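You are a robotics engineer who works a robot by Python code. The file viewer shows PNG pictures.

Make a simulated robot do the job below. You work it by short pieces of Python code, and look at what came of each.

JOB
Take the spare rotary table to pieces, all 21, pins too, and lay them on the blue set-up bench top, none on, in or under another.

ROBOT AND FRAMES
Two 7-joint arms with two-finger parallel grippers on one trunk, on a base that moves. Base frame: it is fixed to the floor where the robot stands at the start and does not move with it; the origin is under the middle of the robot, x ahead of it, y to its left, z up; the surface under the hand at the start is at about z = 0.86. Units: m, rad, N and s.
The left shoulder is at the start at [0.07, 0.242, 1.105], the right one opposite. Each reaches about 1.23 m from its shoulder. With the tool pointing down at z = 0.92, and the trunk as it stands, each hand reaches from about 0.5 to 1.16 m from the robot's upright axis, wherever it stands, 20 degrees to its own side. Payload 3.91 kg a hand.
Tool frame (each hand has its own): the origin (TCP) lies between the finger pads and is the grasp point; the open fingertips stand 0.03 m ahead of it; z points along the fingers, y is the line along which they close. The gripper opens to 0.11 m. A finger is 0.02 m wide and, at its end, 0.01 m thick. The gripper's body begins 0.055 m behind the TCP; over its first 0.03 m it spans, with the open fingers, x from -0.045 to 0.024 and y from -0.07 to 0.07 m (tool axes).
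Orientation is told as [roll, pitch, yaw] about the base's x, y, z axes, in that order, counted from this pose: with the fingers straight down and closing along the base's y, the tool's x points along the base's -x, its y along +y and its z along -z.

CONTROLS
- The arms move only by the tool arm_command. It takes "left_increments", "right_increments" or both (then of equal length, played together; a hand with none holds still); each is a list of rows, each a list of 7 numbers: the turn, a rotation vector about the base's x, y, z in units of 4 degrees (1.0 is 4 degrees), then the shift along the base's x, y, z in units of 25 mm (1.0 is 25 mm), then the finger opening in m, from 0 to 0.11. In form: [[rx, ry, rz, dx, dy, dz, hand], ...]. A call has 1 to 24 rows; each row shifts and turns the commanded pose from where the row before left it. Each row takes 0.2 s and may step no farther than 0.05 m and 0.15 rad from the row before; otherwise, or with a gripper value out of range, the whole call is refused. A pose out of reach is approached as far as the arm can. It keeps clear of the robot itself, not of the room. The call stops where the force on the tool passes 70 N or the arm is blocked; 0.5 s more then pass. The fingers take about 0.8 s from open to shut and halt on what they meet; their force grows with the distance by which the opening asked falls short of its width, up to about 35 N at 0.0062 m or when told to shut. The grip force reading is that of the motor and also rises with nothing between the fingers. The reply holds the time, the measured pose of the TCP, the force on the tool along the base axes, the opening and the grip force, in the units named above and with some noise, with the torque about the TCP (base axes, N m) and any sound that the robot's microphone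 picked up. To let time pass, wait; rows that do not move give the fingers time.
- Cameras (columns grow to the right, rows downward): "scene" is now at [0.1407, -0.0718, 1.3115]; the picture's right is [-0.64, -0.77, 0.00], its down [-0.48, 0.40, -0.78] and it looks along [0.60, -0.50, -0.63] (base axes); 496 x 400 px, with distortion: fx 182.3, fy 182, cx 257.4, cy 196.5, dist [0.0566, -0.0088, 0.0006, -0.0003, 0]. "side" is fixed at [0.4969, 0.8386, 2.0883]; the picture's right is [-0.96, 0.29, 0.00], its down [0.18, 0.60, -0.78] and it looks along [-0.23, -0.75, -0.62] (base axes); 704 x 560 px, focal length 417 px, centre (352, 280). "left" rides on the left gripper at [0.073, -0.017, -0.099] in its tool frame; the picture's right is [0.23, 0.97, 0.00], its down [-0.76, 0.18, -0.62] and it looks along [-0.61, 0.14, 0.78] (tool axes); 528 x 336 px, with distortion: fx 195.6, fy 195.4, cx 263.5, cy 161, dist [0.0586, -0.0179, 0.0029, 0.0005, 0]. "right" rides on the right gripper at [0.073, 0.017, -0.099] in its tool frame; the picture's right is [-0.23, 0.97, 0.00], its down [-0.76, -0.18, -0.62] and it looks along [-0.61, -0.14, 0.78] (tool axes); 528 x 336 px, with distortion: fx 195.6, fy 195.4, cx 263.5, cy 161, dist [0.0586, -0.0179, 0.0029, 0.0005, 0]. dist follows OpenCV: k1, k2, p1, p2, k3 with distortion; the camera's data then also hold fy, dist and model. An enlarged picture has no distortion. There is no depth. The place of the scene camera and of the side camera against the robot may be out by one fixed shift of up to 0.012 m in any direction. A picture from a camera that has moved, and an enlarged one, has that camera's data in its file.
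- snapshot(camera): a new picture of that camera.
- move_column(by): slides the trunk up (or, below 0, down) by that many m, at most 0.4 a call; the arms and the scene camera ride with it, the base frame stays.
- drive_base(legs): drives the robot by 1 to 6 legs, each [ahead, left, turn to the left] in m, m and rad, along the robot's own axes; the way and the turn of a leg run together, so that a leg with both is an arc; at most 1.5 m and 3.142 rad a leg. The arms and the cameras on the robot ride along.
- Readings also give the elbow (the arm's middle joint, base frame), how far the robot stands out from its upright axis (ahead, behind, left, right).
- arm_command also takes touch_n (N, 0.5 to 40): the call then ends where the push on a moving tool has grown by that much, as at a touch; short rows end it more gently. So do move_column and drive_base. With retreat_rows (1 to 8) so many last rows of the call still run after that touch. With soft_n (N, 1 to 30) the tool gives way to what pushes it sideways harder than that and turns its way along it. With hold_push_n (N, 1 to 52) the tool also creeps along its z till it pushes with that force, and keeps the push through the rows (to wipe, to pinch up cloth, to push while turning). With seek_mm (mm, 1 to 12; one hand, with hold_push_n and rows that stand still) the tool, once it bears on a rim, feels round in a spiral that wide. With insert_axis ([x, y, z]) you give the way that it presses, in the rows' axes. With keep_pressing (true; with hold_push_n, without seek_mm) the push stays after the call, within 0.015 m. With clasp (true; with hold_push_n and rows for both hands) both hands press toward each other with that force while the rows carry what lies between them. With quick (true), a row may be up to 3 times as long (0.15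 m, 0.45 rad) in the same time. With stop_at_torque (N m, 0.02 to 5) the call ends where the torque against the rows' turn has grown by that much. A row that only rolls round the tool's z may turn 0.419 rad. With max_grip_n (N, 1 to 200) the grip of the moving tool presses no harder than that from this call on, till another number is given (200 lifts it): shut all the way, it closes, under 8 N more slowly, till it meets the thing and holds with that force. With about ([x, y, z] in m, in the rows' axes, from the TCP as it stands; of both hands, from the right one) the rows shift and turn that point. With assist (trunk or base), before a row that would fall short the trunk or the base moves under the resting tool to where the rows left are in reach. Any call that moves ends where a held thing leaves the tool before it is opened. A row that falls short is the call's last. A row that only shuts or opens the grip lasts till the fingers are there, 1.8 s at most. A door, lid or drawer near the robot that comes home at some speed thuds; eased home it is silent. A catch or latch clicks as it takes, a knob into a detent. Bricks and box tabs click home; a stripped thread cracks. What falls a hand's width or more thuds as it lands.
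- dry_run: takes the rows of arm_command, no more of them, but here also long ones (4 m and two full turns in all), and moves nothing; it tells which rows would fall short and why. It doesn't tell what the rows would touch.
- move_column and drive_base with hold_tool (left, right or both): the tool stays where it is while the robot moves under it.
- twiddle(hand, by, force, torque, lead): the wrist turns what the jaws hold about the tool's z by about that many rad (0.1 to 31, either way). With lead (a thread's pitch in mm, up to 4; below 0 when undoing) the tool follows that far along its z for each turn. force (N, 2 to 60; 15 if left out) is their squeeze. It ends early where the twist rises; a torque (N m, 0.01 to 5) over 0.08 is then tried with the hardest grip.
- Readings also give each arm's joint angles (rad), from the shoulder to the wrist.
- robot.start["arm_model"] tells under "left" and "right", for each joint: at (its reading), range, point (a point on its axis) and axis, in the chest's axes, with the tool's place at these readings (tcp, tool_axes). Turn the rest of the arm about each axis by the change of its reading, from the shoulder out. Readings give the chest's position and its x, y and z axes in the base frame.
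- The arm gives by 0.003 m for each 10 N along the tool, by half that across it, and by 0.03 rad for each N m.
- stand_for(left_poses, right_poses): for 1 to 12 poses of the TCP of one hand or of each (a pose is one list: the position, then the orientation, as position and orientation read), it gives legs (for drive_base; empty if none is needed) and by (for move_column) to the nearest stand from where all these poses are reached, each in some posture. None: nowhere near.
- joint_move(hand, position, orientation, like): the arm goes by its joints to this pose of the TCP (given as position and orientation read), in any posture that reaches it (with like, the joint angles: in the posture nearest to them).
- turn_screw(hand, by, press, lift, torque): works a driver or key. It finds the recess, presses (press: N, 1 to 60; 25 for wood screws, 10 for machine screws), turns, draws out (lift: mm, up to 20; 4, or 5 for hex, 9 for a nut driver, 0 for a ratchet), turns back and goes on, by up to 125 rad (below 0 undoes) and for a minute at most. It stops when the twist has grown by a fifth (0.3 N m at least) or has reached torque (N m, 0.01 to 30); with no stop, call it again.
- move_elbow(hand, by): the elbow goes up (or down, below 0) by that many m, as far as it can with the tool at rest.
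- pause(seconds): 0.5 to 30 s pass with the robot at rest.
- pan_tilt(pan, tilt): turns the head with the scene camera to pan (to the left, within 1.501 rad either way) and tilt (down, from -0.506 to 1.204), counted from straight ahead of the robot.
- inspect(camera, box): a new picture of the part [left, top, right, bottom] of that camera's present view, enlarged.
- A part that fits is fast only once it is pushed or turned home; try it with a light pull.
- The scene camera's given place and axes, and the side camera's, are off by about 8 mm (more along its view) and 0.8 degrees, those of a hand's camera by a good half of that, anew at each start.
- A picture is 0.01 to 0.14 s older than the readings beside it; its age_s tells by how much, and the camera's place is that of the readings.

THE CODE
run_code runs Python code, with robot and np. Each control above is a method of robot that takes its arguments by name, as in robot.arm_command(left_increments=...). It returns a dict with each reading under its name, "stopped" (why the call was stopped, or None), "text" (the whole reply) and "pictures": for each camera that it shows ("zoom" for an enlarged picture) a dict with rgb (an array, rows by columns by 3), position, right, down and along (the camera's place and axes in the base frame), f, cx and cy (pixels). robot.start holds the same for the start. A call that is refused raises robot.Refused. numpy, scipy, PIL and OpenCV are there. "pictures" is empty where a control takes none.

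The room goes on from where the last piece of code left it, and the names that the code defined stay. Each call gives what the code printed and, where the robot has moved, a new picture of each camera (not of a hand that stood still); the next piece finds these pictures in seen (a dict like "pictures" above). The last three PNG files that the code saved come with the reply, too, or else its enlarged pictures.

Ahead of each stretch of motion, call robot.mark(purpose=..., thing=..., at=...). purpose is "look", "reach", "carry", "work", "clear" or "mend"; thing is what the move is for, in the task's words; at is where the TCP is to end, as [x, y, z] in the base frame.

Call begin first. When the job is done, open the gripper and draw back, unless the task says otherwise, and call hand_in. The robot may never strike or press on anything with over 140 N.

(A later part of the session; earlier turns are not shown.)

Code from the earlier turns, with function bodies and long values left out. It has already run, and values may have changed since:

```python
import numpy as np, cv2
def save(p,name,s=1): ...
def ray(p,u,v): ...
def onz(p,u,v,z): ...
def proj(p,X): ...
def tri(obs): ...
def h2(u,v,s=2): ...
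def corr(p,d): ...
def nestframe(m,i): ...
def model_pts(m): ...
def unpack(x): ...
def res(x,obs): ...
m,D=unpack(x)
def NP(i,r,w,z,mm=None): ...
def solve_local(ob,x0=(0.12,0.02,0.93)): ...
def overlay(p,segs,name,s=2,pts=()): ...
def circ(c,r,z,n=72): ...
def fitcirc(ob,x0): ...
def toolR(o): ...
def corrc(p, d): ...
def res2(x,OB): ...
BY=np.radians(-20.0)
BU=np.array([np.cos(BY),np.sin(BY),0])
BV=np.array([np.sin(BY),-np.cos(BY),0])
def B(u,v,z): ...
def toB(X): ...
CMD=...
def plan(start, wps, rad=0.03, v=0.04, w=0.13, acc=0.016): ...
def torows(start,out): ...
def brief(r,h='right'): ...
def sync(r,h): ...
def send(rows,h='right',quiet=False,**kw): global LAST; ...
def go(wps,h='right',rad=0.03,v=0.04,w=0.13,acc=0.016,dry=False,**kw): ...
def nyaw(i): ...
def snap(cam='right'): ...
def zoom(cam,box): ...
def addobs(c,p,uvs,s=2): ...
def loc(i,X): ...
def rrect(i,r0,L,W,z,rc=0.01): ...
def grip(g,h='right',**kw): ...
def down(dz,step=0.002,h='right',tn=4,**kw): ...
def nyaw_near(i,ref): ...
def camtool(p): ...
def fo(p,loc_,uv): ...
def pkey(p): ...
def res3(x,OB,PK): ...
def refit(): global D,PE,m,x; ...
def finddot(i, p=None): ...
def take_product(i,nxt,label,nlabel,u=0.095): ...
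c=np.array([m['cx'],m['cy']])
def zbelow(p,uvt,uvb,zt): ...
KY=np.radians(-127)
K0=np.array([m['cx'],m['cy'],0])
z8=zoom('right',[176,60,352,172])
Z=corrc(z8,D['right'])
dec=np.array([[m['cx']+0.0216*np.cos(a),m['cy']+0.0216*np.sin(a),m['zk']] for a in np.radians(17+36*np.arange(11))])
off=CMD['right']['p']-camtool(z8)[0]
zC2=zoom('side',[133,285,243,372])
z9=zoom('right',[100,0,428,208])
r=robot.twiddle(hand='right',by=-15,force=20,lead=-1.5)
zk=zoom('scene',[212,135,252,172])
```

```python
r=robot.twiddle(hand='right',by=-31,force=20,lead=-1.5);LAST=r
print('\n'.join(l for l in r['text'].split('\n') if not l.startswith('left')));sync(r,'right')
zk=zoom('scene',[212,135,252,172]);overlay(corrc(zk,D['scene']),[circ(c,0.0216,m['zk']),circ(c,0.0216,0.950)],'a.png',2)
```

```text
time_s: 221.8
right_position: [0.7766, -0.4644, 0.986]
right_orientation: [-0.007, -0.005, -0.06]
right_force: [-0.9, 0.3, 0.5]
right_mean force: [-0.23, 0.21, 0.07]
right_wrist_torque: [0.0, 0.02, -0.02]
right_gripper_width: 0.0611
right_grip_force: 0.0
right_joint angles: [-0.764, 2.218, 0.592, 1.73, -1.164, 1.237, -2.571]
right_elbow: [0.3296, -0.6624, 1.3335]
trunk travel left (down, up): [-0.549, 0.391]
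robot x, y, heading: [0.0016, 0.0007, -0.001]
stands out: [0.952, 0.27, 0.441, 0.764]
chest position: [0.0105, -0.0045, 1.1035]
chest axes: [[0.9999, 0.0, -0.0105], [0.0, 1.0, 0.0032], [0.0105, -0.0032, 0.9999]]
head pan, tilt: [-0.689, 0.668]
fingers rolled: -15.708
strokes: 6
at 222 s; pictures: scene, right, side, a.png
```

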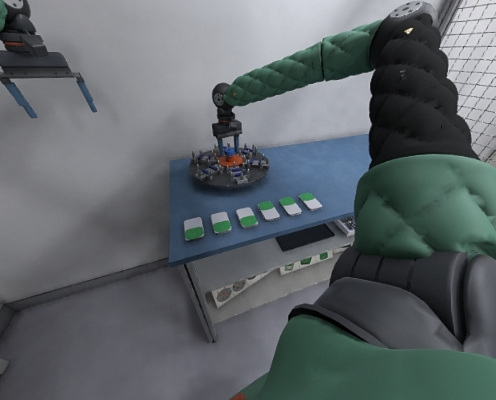

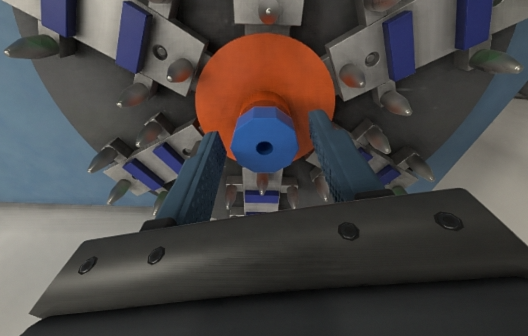

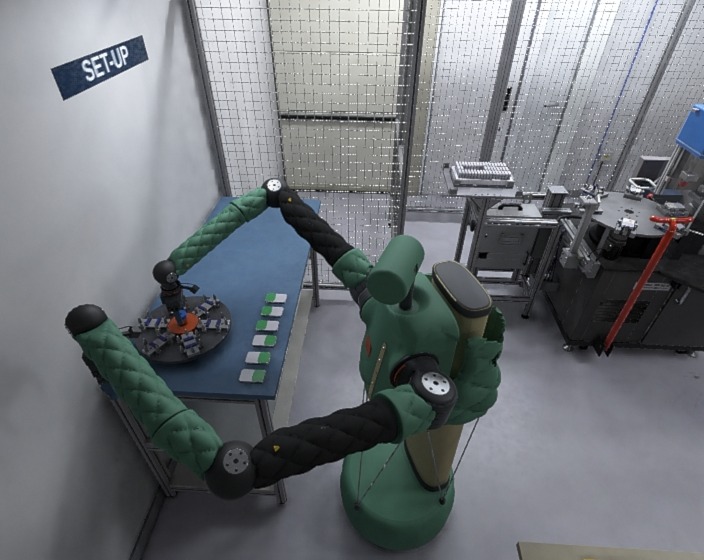

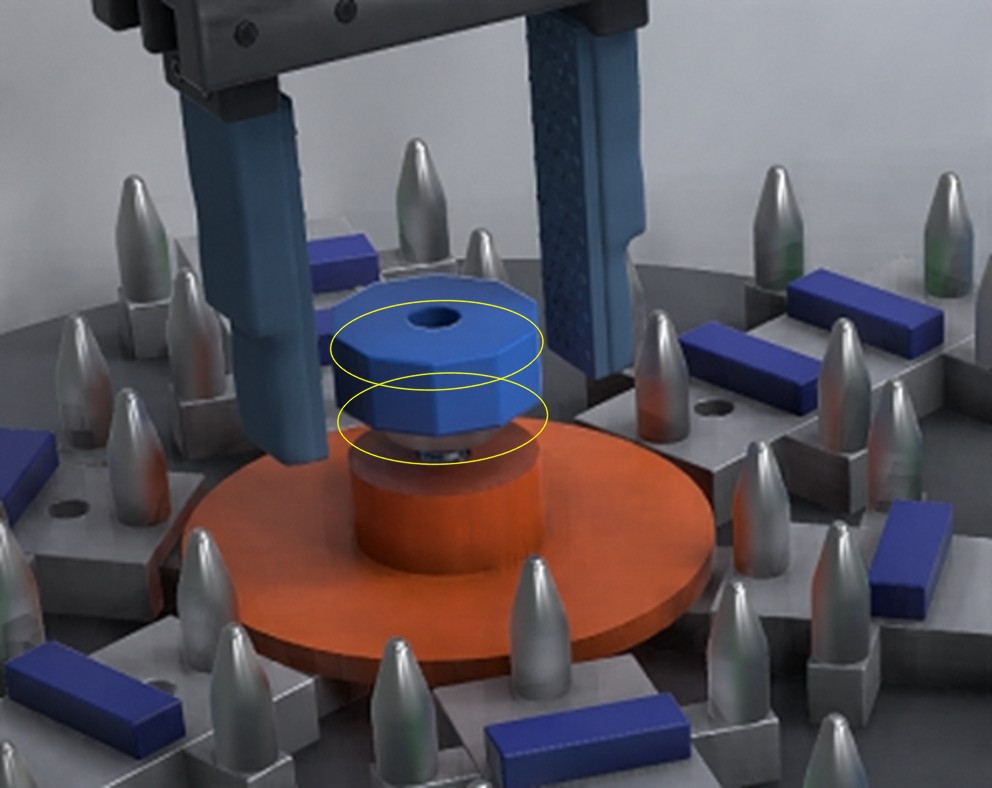

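```python
z10=zoom('right',[100,0,428,208]);save(z10,'a.png',2)
def knobtop(p):
    im=np.asarray(p['rgb']).astype(float);Z=corrc(p,D['right']);e=proj(Z,[m['cx'],m['cy'],camtool(p)[0][2]-0.012])[0]
    dark=(im.sum(2)<110).astype(np.uint8);n,lab,stt,cen=cv2.connectedComponentsWithStats(dark)
    k=min((np.linalg.norm(cen[k]-e),k) for k in range(1,n) if stt[k,4]>100)[1];return cen[k],stt[k]
print(knobtop(z9),knobtop(z10),camtool(z9)[0],camtool(z10)[0])
zC3=zoom('side',[133,285,243,372]);save(zC3,'b.png',2)
zk2=zoom('scene',[217,143,243,168]);save(zk2,'c.png',2)
```

```text
(array([264.1576, 235.4101]), array([251, 224,  28,  23, 495], dtype=int32)) (array([263.4072, 235.7294]), array([252, 227,  26,  20, 388], dtype=int32)) [ 0.7767 -0.464   0.9776] [ 0.7771 -0.4644  0.9842]
at 222 s; pictures: a.png, b.png, c.png
```

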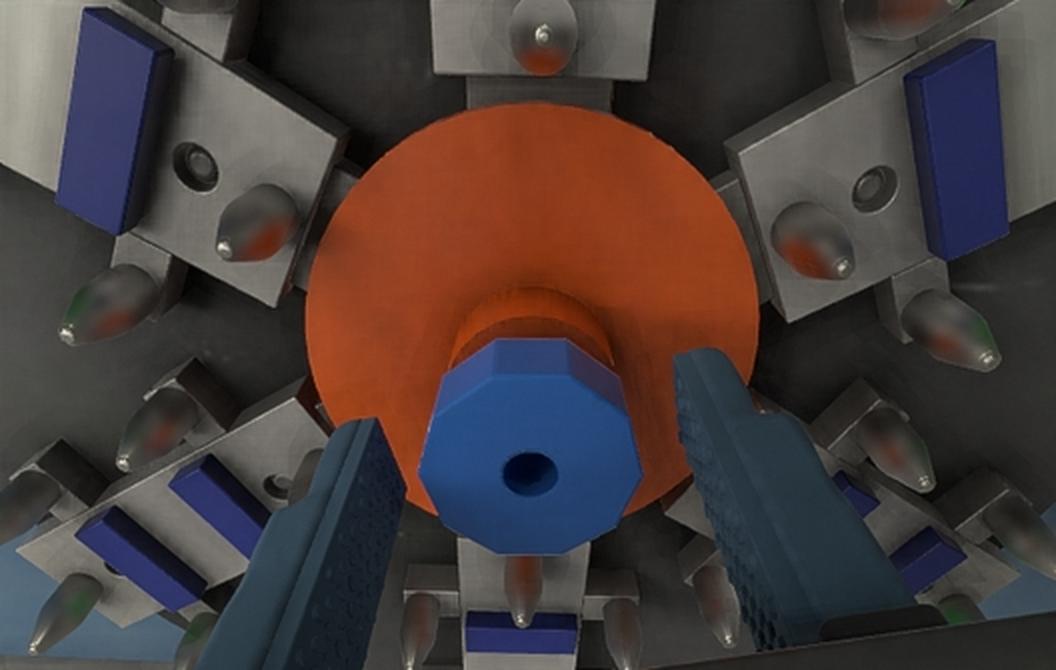

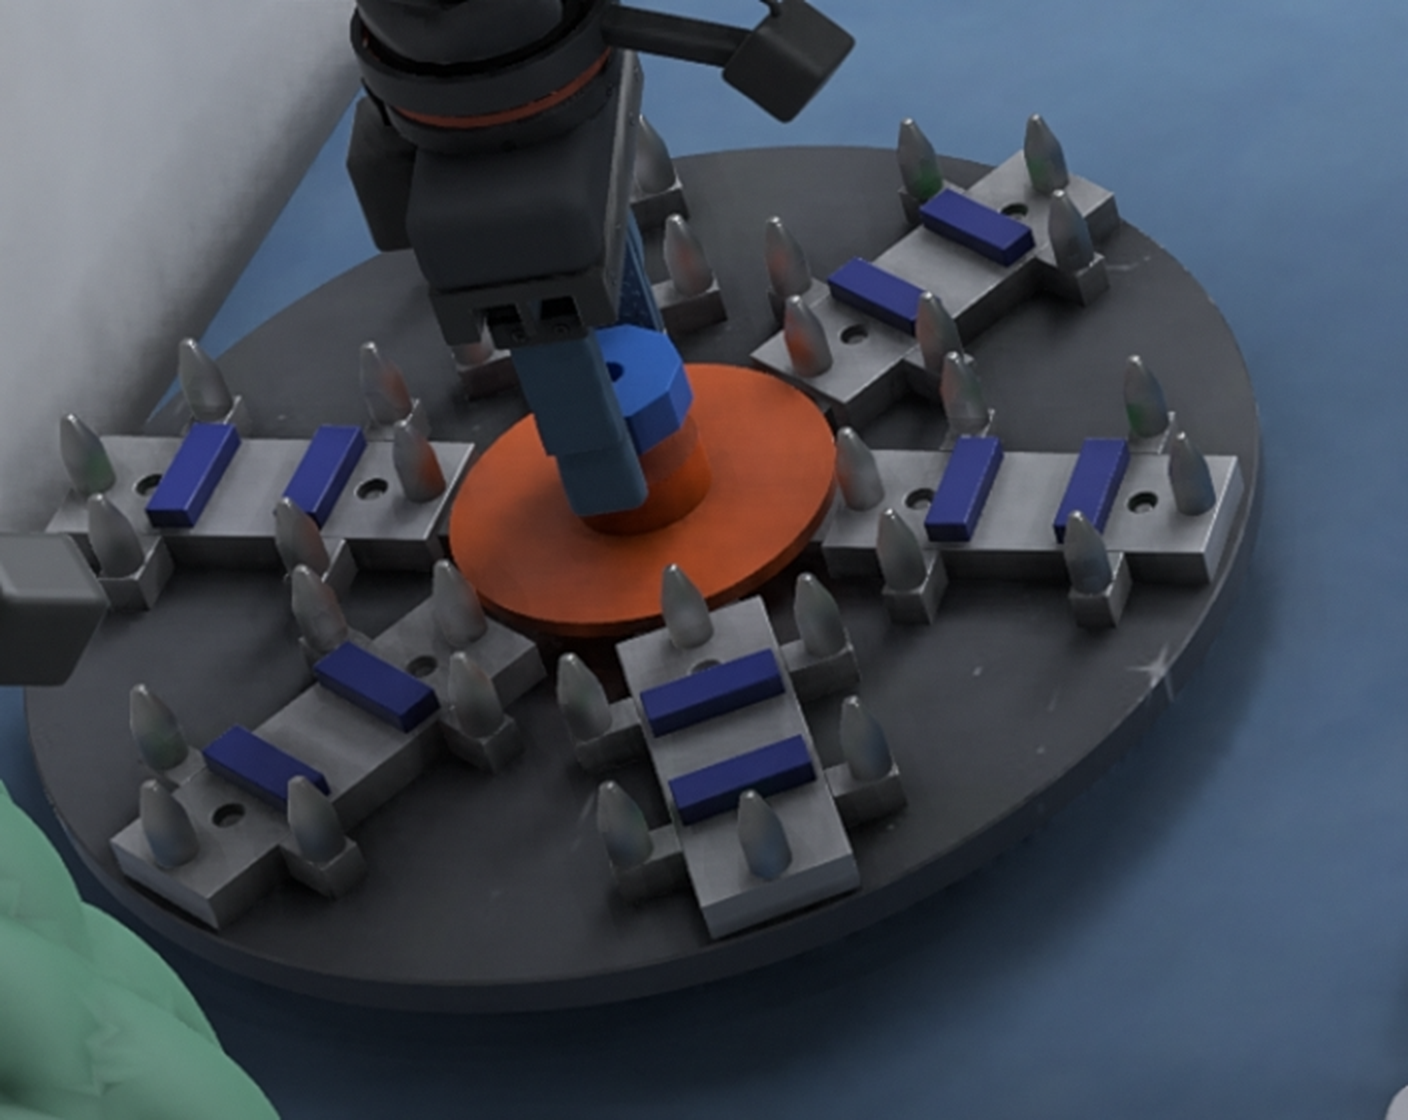

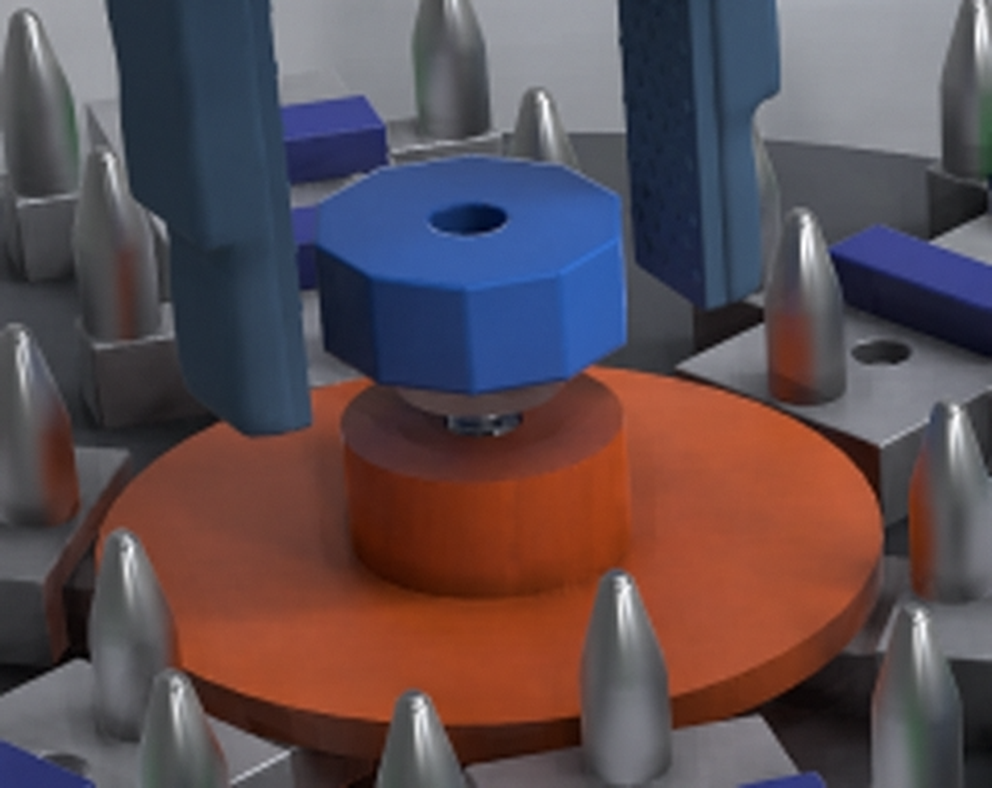

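```python
r=robot.twiddle(hand='right',by=-31,force=20,lead=-1.4);LAST=r
print('\n'.join(l for l in r['text'].split('\n') if not l.startswith('left')));sync(r,'right')
zk2=zoom('scene',[215,138,245,168]);save(zk2,'c.png',2)
```

```text
time_s: 239.0
right_position: [0.7784, -0.4639, 0.9921]
right_orientation: [-0.007, -0.006, -0.059]
right_force: [-0.8, -0.9, -0.4]
right_wrist_torque: [0.0, 0.02, 0.01]
right_gripper_width: 0.04
right_grip_force: 20.2
right_joint angles: [-0.757, 2.22, 0.593, 1.728, -1.161, 1.243, -2.571]
right_elbow: [0.328, -0.6587, 1.3344]
trunk travel left (down, up): [-0.549, 0.391]
robot x, y, heading: [0.0016, 0.0007, -0.001]
stands out: [0.952, 0.27, 0.441, 0.763]
chest position: [0.0106, -0.0046, 1.1035]
chest axes: [[0.9999, 0.0, -0.0106], [0.0, 1.0, 0.0032], [0.0106, -0.0032, 0.9999]]
head pan, tilt: [-0.689, 0.668]
fingers rolled: -3.142
strokes: 2
stopped: it has come off its thread and is still held
at 239 s; pictures: scene, right, side, c.png
```

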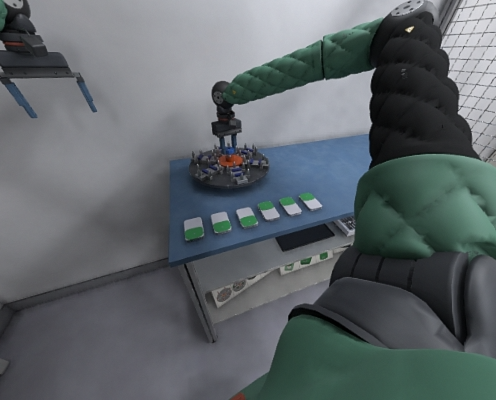

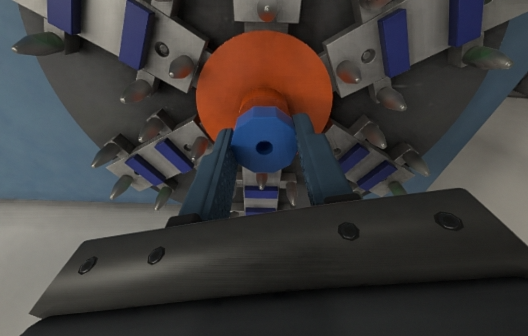

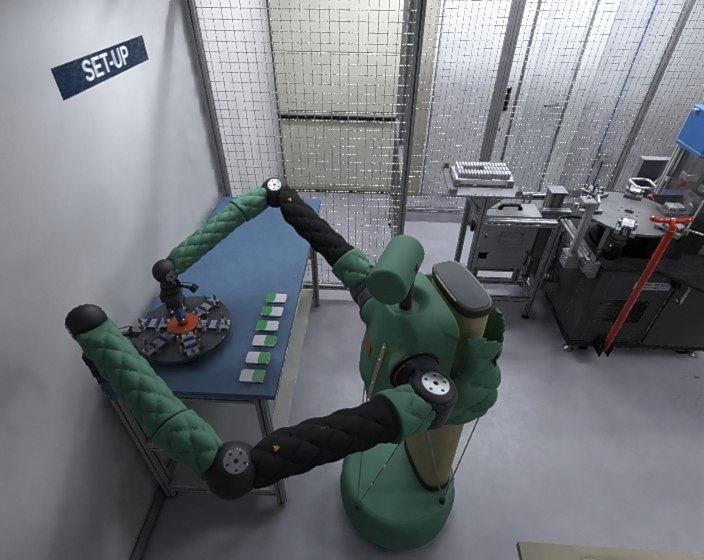

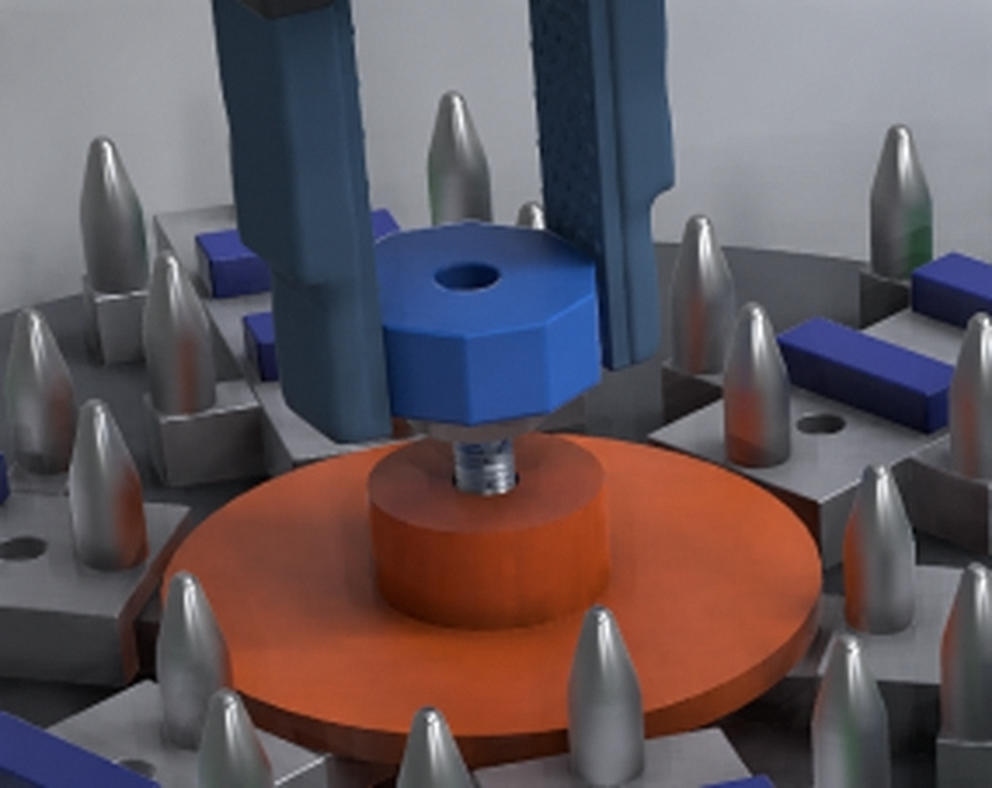

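```python
CMD['right']['g']=0.0
def tilt_rows(rows,dr):
    n=len(rows)
    for row in rows: row[0]+=float(np.degrees(dr[0])/4/n);row[1]+=float(np.degrees(dr[1])/4/n)
    return rows
print(CMD['right'])
robot.mark(purpose='carry',thing='blue clamp nut',at=list(map(float,B(0.21,0.075,0.896))))
r=go([(CMD['right']['p']+[0,0,0.035],CMD['right']['yaw'],0.0)],v=0.012,touch_n=10,max_grip_n=20)
zk2=zoom('scene',[212,128,252,168]);save(zk2,'c.png',2)
```

```text
{'p': array([ 0.7784, -0.4639,  0.9921]), 'yaw': np.float64(-0.059), 'g': 0.0}
t 240.9 pos [0.7778, -0.464, 1.0255] ori [-0.007, -0.006, -0.059] F [0.0, 0.1, -0.6] T [0.01, -0.04, 0.02] w 0.04 gf 20.3 stop None []
at 241 s; pictures: scene, right, side, c.png
```

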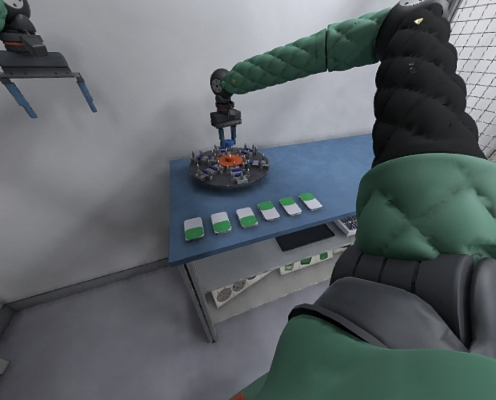

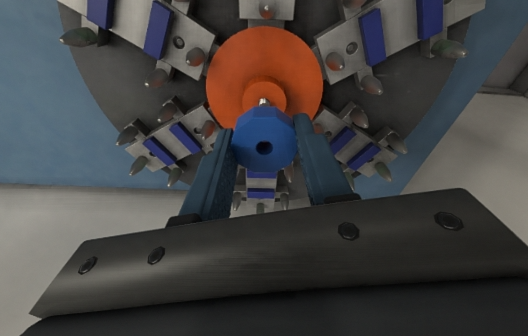

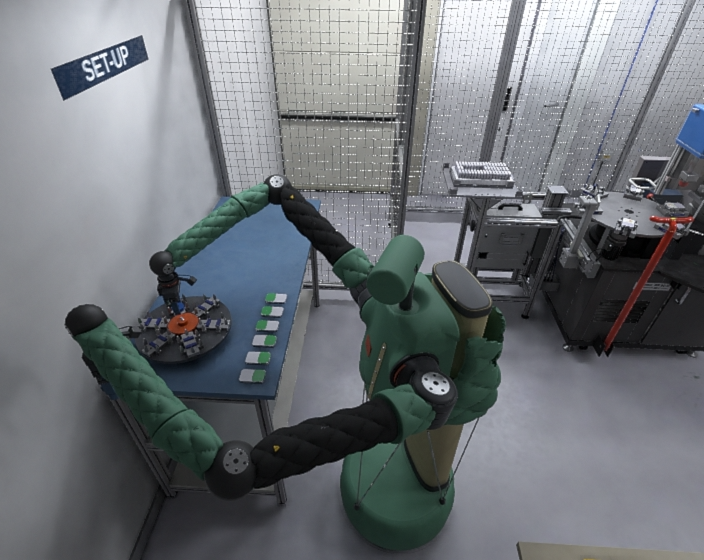

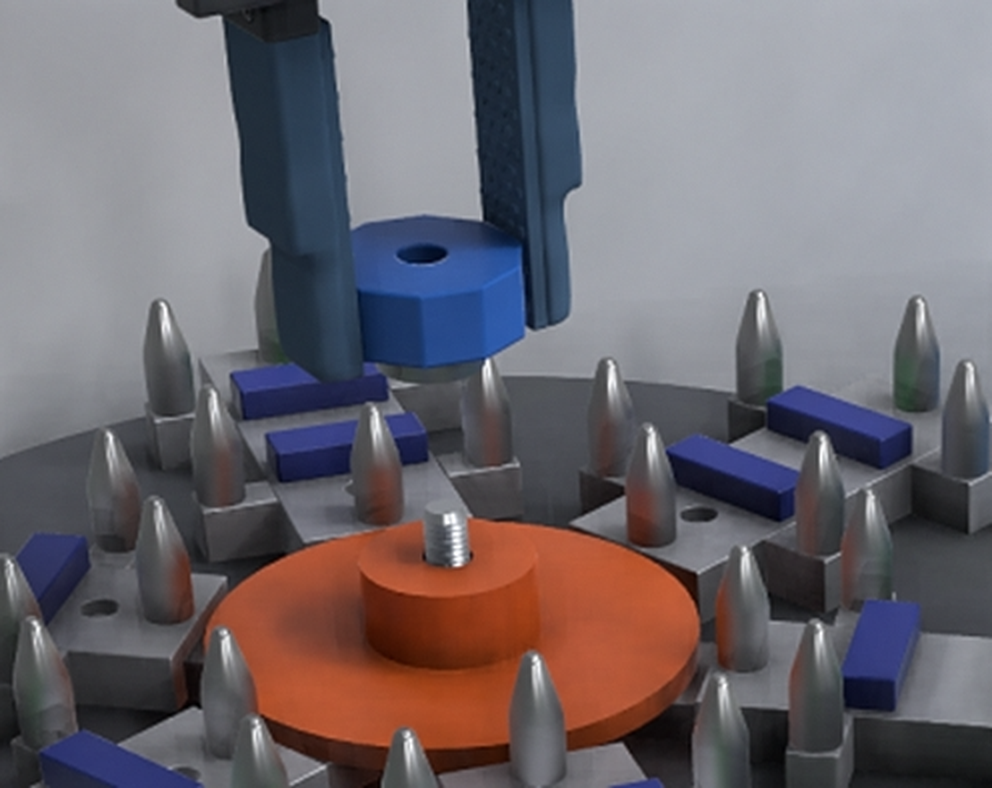

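```python
def go(wps,h='right',rad=0.03,v=0.04,w=0.13,acc=0.016,dry=False,tilt=None,**kw):
    rows=torows(CMD[h],plan(CMD[h],wps,rad,v,w,acc))
    if tilt is not None: rows=tilt_rows(rows,tilt)
    if dry: return len(rows),robot.dry_run(**{h+'_increments':rows[:24]})['text']
    return send(rows,h,**kw)
r=go([(B(0.215,0.08,1.025),BY,0.0),(B(0.21,0.075,0.94),BY,0.0),(B(0.21,0.075,0.904),BY,0.0)],rad=[0.06,0.02],tilt=(0.007,0.007))
r=down(0.016);assert r['stopped']
robot.mark(purpose='clear',thing='blue clamp nut',at=list(map(float,B(0.21,0.075,0.95))))
r=grip(0.062)
robot.mark(purpose='reach',thing='orange clamp disc',at=[float(m['cx']),float(m['cy']),0.957])
DY=BY
r=go([(B(0.21,0.075,0.93),BY,0.062),(B(0.215,0.08,1.025),BY,0.062),(K0+[0,0,1.025],DY,0.062),(K0+[0,0,1.0],DY,0.062)],rad=[0.02,0.05,0.02])
z11=zoom('right',[176,40,352,152]);Z=corrc(z11,D['right'])
overlay(Z,[circ(c,0.0198,0.941),circ(c,0.0198,0.924),circ(c,0.0566,0.924),circ(c,0.005,0.953)],'a.png',2,list(model_pts(m).values()))
print(CMD['right']['p']-camtool(z11)[0])
```

```text
t 243.8 pos [0.6586, -0.2145, 0.9034] ori [-0.005, 0.002, -0.347] F [-0.1, 0.0, 0.3] T [0.01, 0.0, -0.01] w 0.04 gf 20.7 stop None []
t 245.5 pos [0.657, -0.215, 0.8961] ori [-0.005, 0.002, -0.347] F [-0.1, 1.0, -0.7] T [0.03, -0.02, 0.0] w 0.04 gf 20.6 stop stopped in row 6 (right hand): the force on the tool changed by as much as was asked; the commanded pose now lies on the row's line, as far along as the tool got []
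t 246.1 pos [0.6568, -0.2149, 0.896] ori [-0.005, 0.004, -0.347] F [0.8, -0.4, 0.3] T [-0.01, -0.02, -0.02] w 0.0621 gf 0.2 stop None []
t 249.1 pos [0.7789, -0.4654, 0.9995] ori [-0.005, 0.002, -0.347] F [-0.3, 0.3, 0.5] T [-0.01, -0.06, 0.01] w 0.0621 gf 0.1 stop None []
[ 0.0005 -0.0009  0.0001]
at 249 s; pictures: scene, right, side, a.png
```

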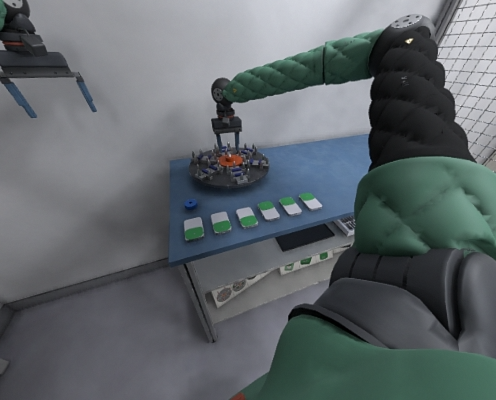

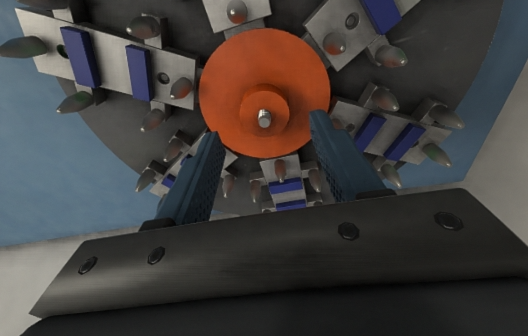

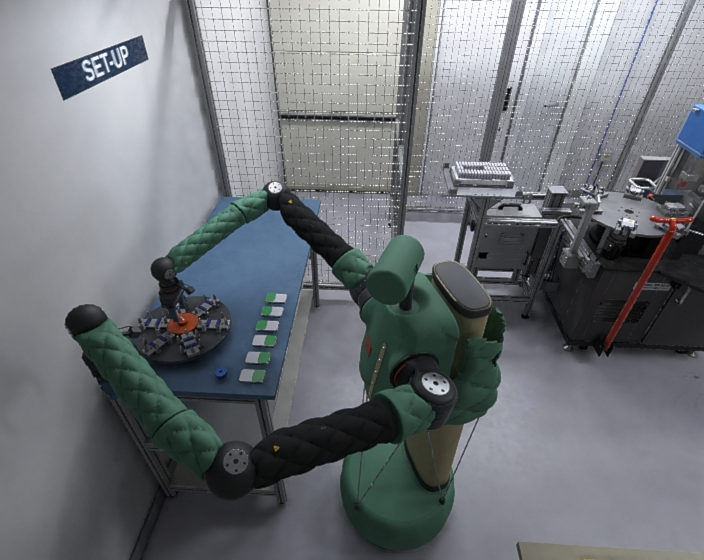

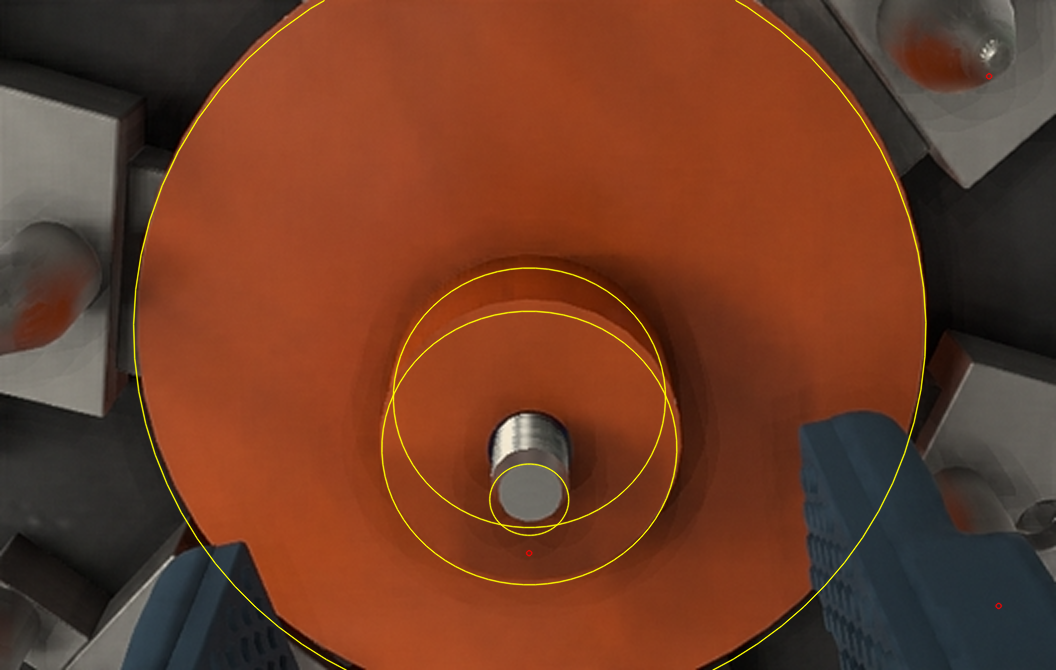

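```python
off=CMD['right']['p']-camtool(z11)[0]
g0=K0+[0,0,0.9575]+off*[1,1,0]-0.001*BU
r=go([(g0,DY,0.062)],v=0.025,tilt=(0.004,0))
r=grip(0.0,max_grip_n=30)
robot.mark(purpose='carry',thing='orange clamp disc',at=list(map(float,B(0.10,0.63,0.90))))
r=go([(g0+[0,0,0.06],DY,0.0)],v=0.012,touch_n=15)
zk2=zoom('scene',[205,128,265,176]);save(zk2,'c.png',2)
```

```text
t 250.1 pos [0.7778, -0.4648, 0.9569] ori [0.003, 0.003, -0.347] F [-0.2, -0.3, 1.0] T [0.03, -0.02, -0.02] w 0.0621 gf 0.0 stop None []
t 251.2 pos [0.7774, -0.4651, 0.9564] ori [0.005, 0.001, -0.347] F [-0.7, -0.3, 0.5] T [0.12, 0.1, 0.01] w 0.0397 gf 27.1 stop None []
t 254.1 pos [0.7777, -0.4647, 1.0169] ori [0.003, -0.002, -0.347] F [-0.1, 0.5, -1.4] T [0.01, -0.01, 0.01] w 0.0396 gf 27.2 stop None []
at 254 s; pictures: scene, right, side, c.png
```

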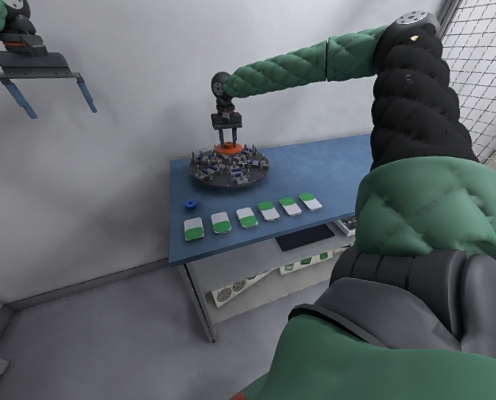

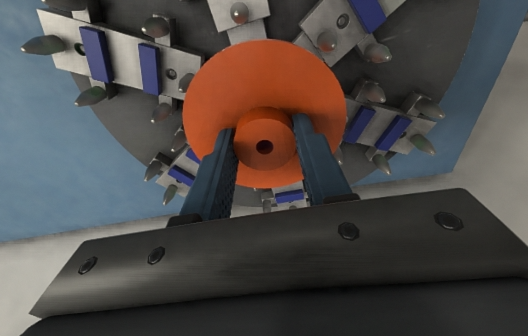

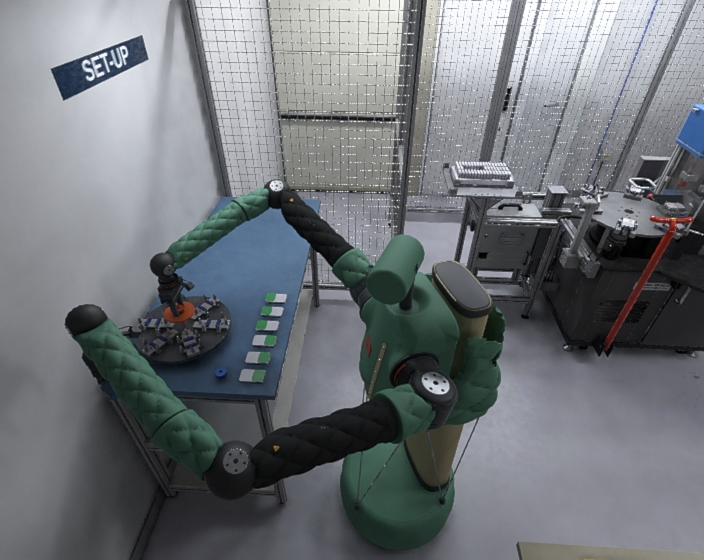

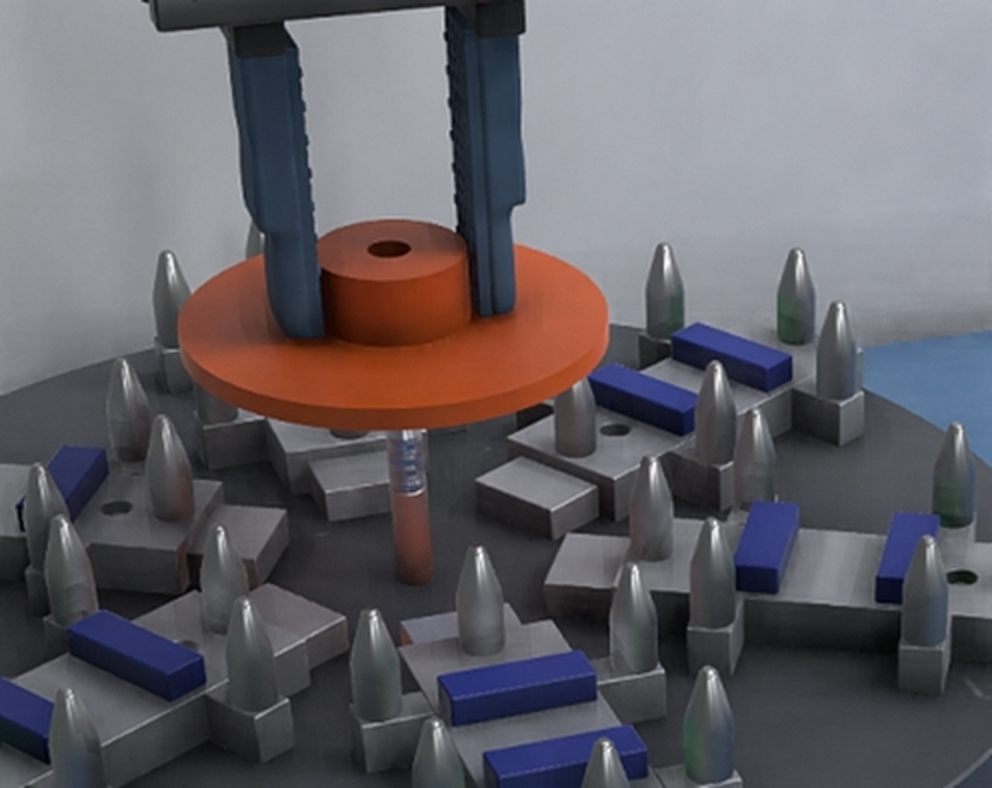

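```python
robot.mark(purpose='carry',thing='orange clamp disc',at=list(map(float,B(0.10,0.62,0.899))))
r=go([(K0+[0,0,1.03]-0.02*BU+0.02*BV,BY,0.0),(B(0.115,0.60,1.02),BY,0.0),(B(0.10,0.62,0.94),BY,0.0),(B(0.10,0.62,0.905),BY,0.0)],rad=[0.03,0.07,0.02])
r=down(0.016);assert r['stopped'];print(r['right_elbow'])
zS=zoom('side',[133,285,243,372]);save(zS,'b.png',2)
robot.mark(purpose='clear',thing='orange clamp disc',at=list(map(float,B(0.10,0.62,0.95))))
r=grip(0.062)
robot.mark(purpose='reach',thing='first nest',at=list(map(float,NP('B',0.118,0,0.942))))
r=go([(B(0.10,0.62,0.93),BY,0.062),(B(0.115,0.61,1.025),BY-0.15,0.062),(NP('B',0.118,0,1.025),nyaw('B'),0.062),(NP('B',0.118,0,0.995),nyaw('B'),0.062)],rad=[0.02,0.06,0.02])
z12=zoom('right',[132,10,396,178]);Z=corrc(z12,D['right'])
overlay(Z,[],'a.png',2,list(model_pts(m).values()))
print(CMD['right']['p']-camtool(z12)[0])
```

```text
t 257.9 pos [0.3695, -0.6892, 0.9035] ori [-0.001, 0.007, -0.349] F [1.2, -0.5, -2.8] T [0.01, 0.0, 0.01] w 0.0396 gf 27.3 stop None []
t 259.4 pos [0.3709, -0.6912, 0.8972] ori [0.0, 0.007, -0.347] F [-0.8, 0.2, -1.7] T [0.03, -0.03, 0.0] w 0.0396 gf 27.5 stop stopped in row 5 (right hand): the force on the tool changed by as much as was asked; the commanded pose now lies on the row's line, as far along as the tool got []
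[-0.1118, -0.7251, 0.9404]
t 259.9 pos [0.3708, -0.6901, 0.8968] ori [0.0, 0.007, -0.347] F [0.7, 0.6, 1.0] T [0.02, 0.0, -0.02] w 0.0621 gf 0.1 stop None []
t 263.8 pos [0.8, -0.5792, 0.9938] ori [0.002, 0.006, -1.359] F [-0.2, 0.0, 0.3] T [-0.02, -0.01, 0.0] w 0.0621 gf 0.0 stop None []
[0.0013 0.0002 0.0011]
at 264 s; pictures: scene, right, side, b.png, a.png
```

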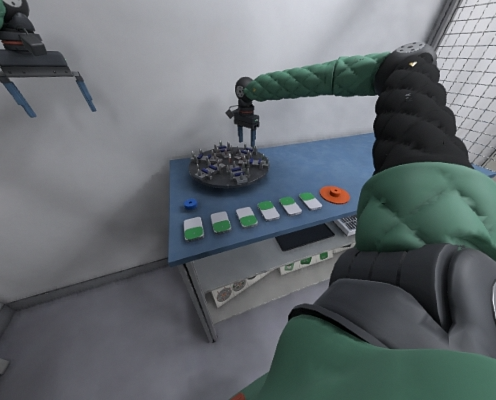

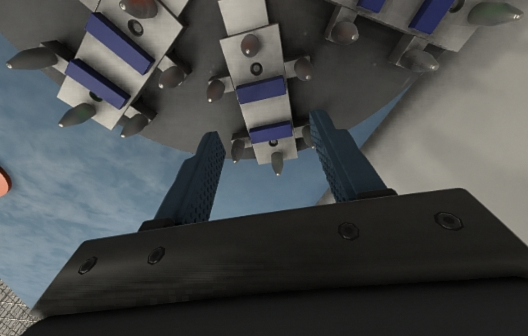

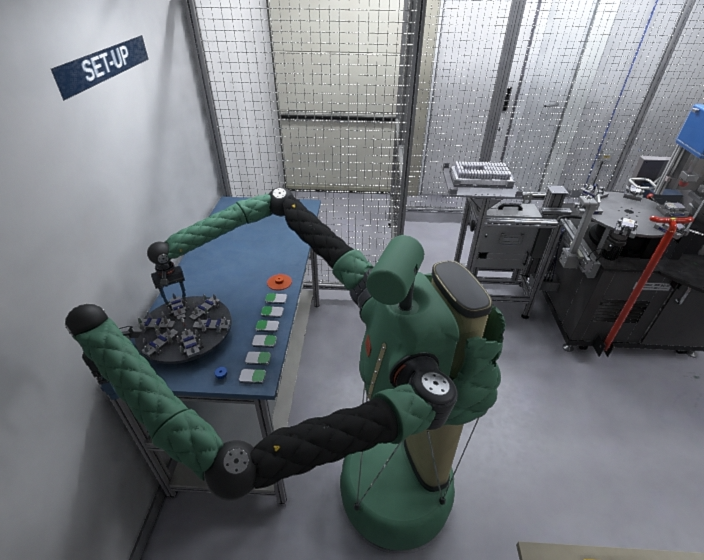

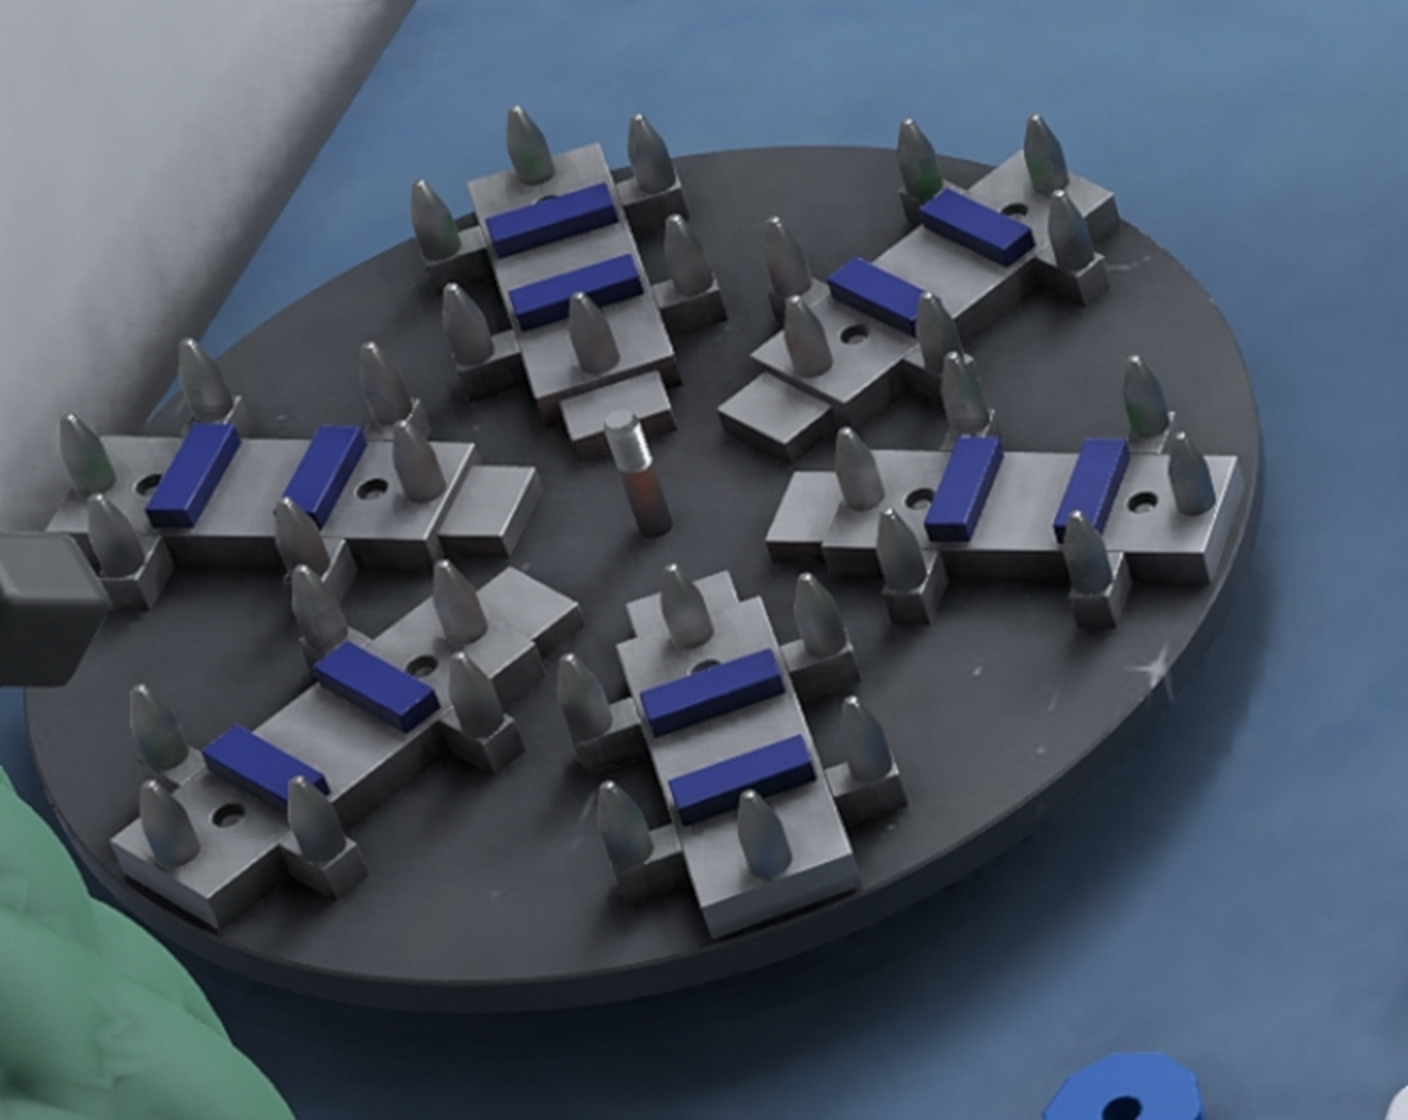

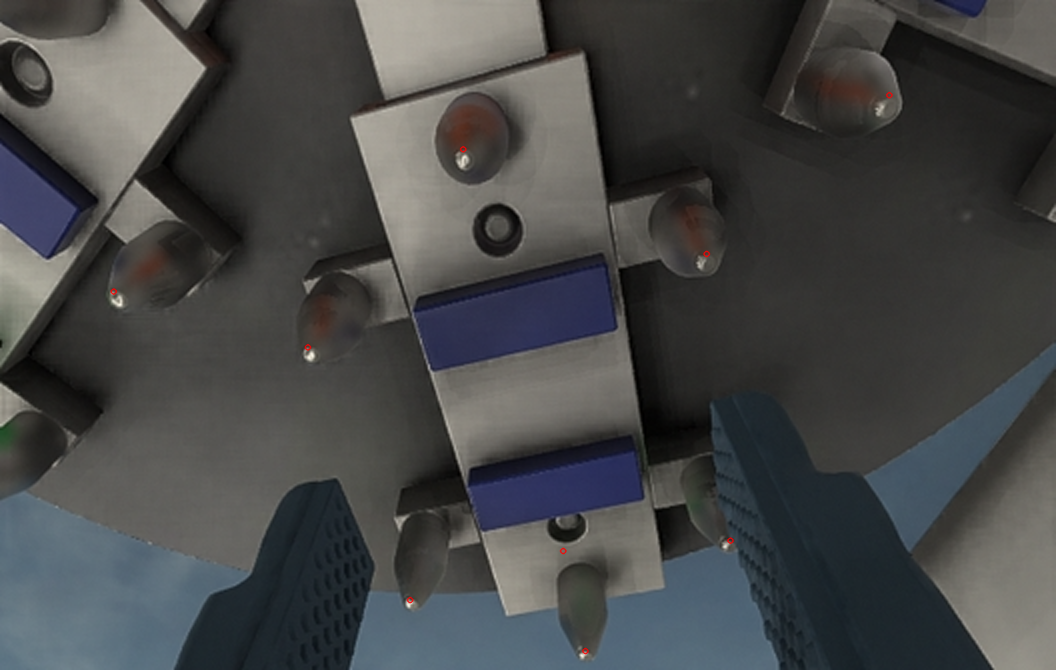

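```python
Z=corrc(z12,D['right'])
print('pads',[loc('B',onz(Z,*h2(*uv),0.9295)) for uv in [(416,312),(606,266),(617,328),(433,369),(471,487),(634,452),(643,497),(483,529)]])
print('holes',[loc('B',onz(Z,*h2(*uv),0.9215)) for uv in [(498,230),(566,524)]])
def padshift(i):
    z=zoom('right',[150,10,380,156]);Z=corrc(z,D['right']);im=np.asarray(z['rgb']).astype(float)
    b=((im[...,2]>im[...,0]*1.35+4)&(im[...,2]>im[...,1]*1.35+4)).astype(np.uint8)
    n,lab,stt,cen=cv2.connectedComponentsWithStats(b);out=[]
    for r0 in (0.0995,0.1365):
        X=[NP(i,r0+a,w,zz) for a in(-.0058,.0058) for w in(-.0198,.0198) for zz in(0.9215,0.9295)]
        M=cv2.moments(cv2.convexHull(proj(Z,X).astype(np.float32)));e=np.array([M['m10'],M['m01']])/M['m00']
        d,k=min((np.linalg.norm(cen[k]-e),k) for k in range(1,n) if stt[k,4]>500)
        out.append(onz(Z,*cen[k],0.926)-onz(Z,*e,0.926));print('  pad',out[-1]*1000,round(stt[k,4]/M['m00'],2))
    sh=np.mean(out,0);off=CMD['right']['p']-camtool(z)[0];print('  off',off*1000)
    assert np.linalg.norm(sh)<0.004
    return sh+np.r_[off[:2],0]
sh=padshift('B');g0=NP('B',0.118,0,0.9418)+sh;yw=nyaw('B')
r=go([(g0,yw,0.062)],v=0.025);r=grip(0.0,max_grip_n=30)
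robot.mark(purpose='carry',thing='first nest',at=list(map(float,B(0.48,0.53,0.893))))
r=go([(g0+[0,0,0.03],yw,0.0)],v=0.005,touch_n=15)
zk2=zoom('scene',[215,128,275,176]);save(zk2,'c.png',2)
z=zoom('right',[132,10,396,178]);save(z,'a.png',2)
```

```text
pads [array([ 0.0942, -0.0181,  0.9295]), array([0.094 , 0.0187, 0.9295]), array([0.1058, 0.0189, 0.9295]), array([ 0.1057, -0.0182,  0.9295]), array([ 0.1334, -0.0179,  0.9295]), array([0.133 , 0.0184, 0.9295]), array([0.1445, 0.0188, 0.9295]), array([ 0.1446, -0.0181,  0.9295])]
holes [array([0.0854, 0.0001, 0.9215]), array([0.1527, 0.    , 0.9215])]
  pad [ 0.4698 -1.2437  0.    ] 0.86
  pad [ 0.4753 -3.2317  0.    ] 0.86
  off [1.282  0.2431 1.0994]
t 265.1 pos [0.8039, -0.5801, 0.942] ori [0.002, 0.005, -1.359] F [0.0, 0.5, -0.5] T [-0.01, 0.0, -0.01] w 0.0621 gf 0.0 stop None []
t 266.2 pos [0.8036, -0.5808, 0.9427] ori [-0.002, 0.007, -1.366] F [-3.6, -0.3, 0.7] T [-0.07, -0.09, -0.04] w 0.0418 gf 27.9 stop None []
t 268.3 pos [0.8032, -0.5808, 0.9706] ori [0.0, 0.001, -1.365] F [0.3, -0.3, -3.0] T [0.01, 0.02, 0.04] w 0.0417 gf 27.5 stop None []
at 268 s; pictures: scene, right, side, c.png, a.png
```

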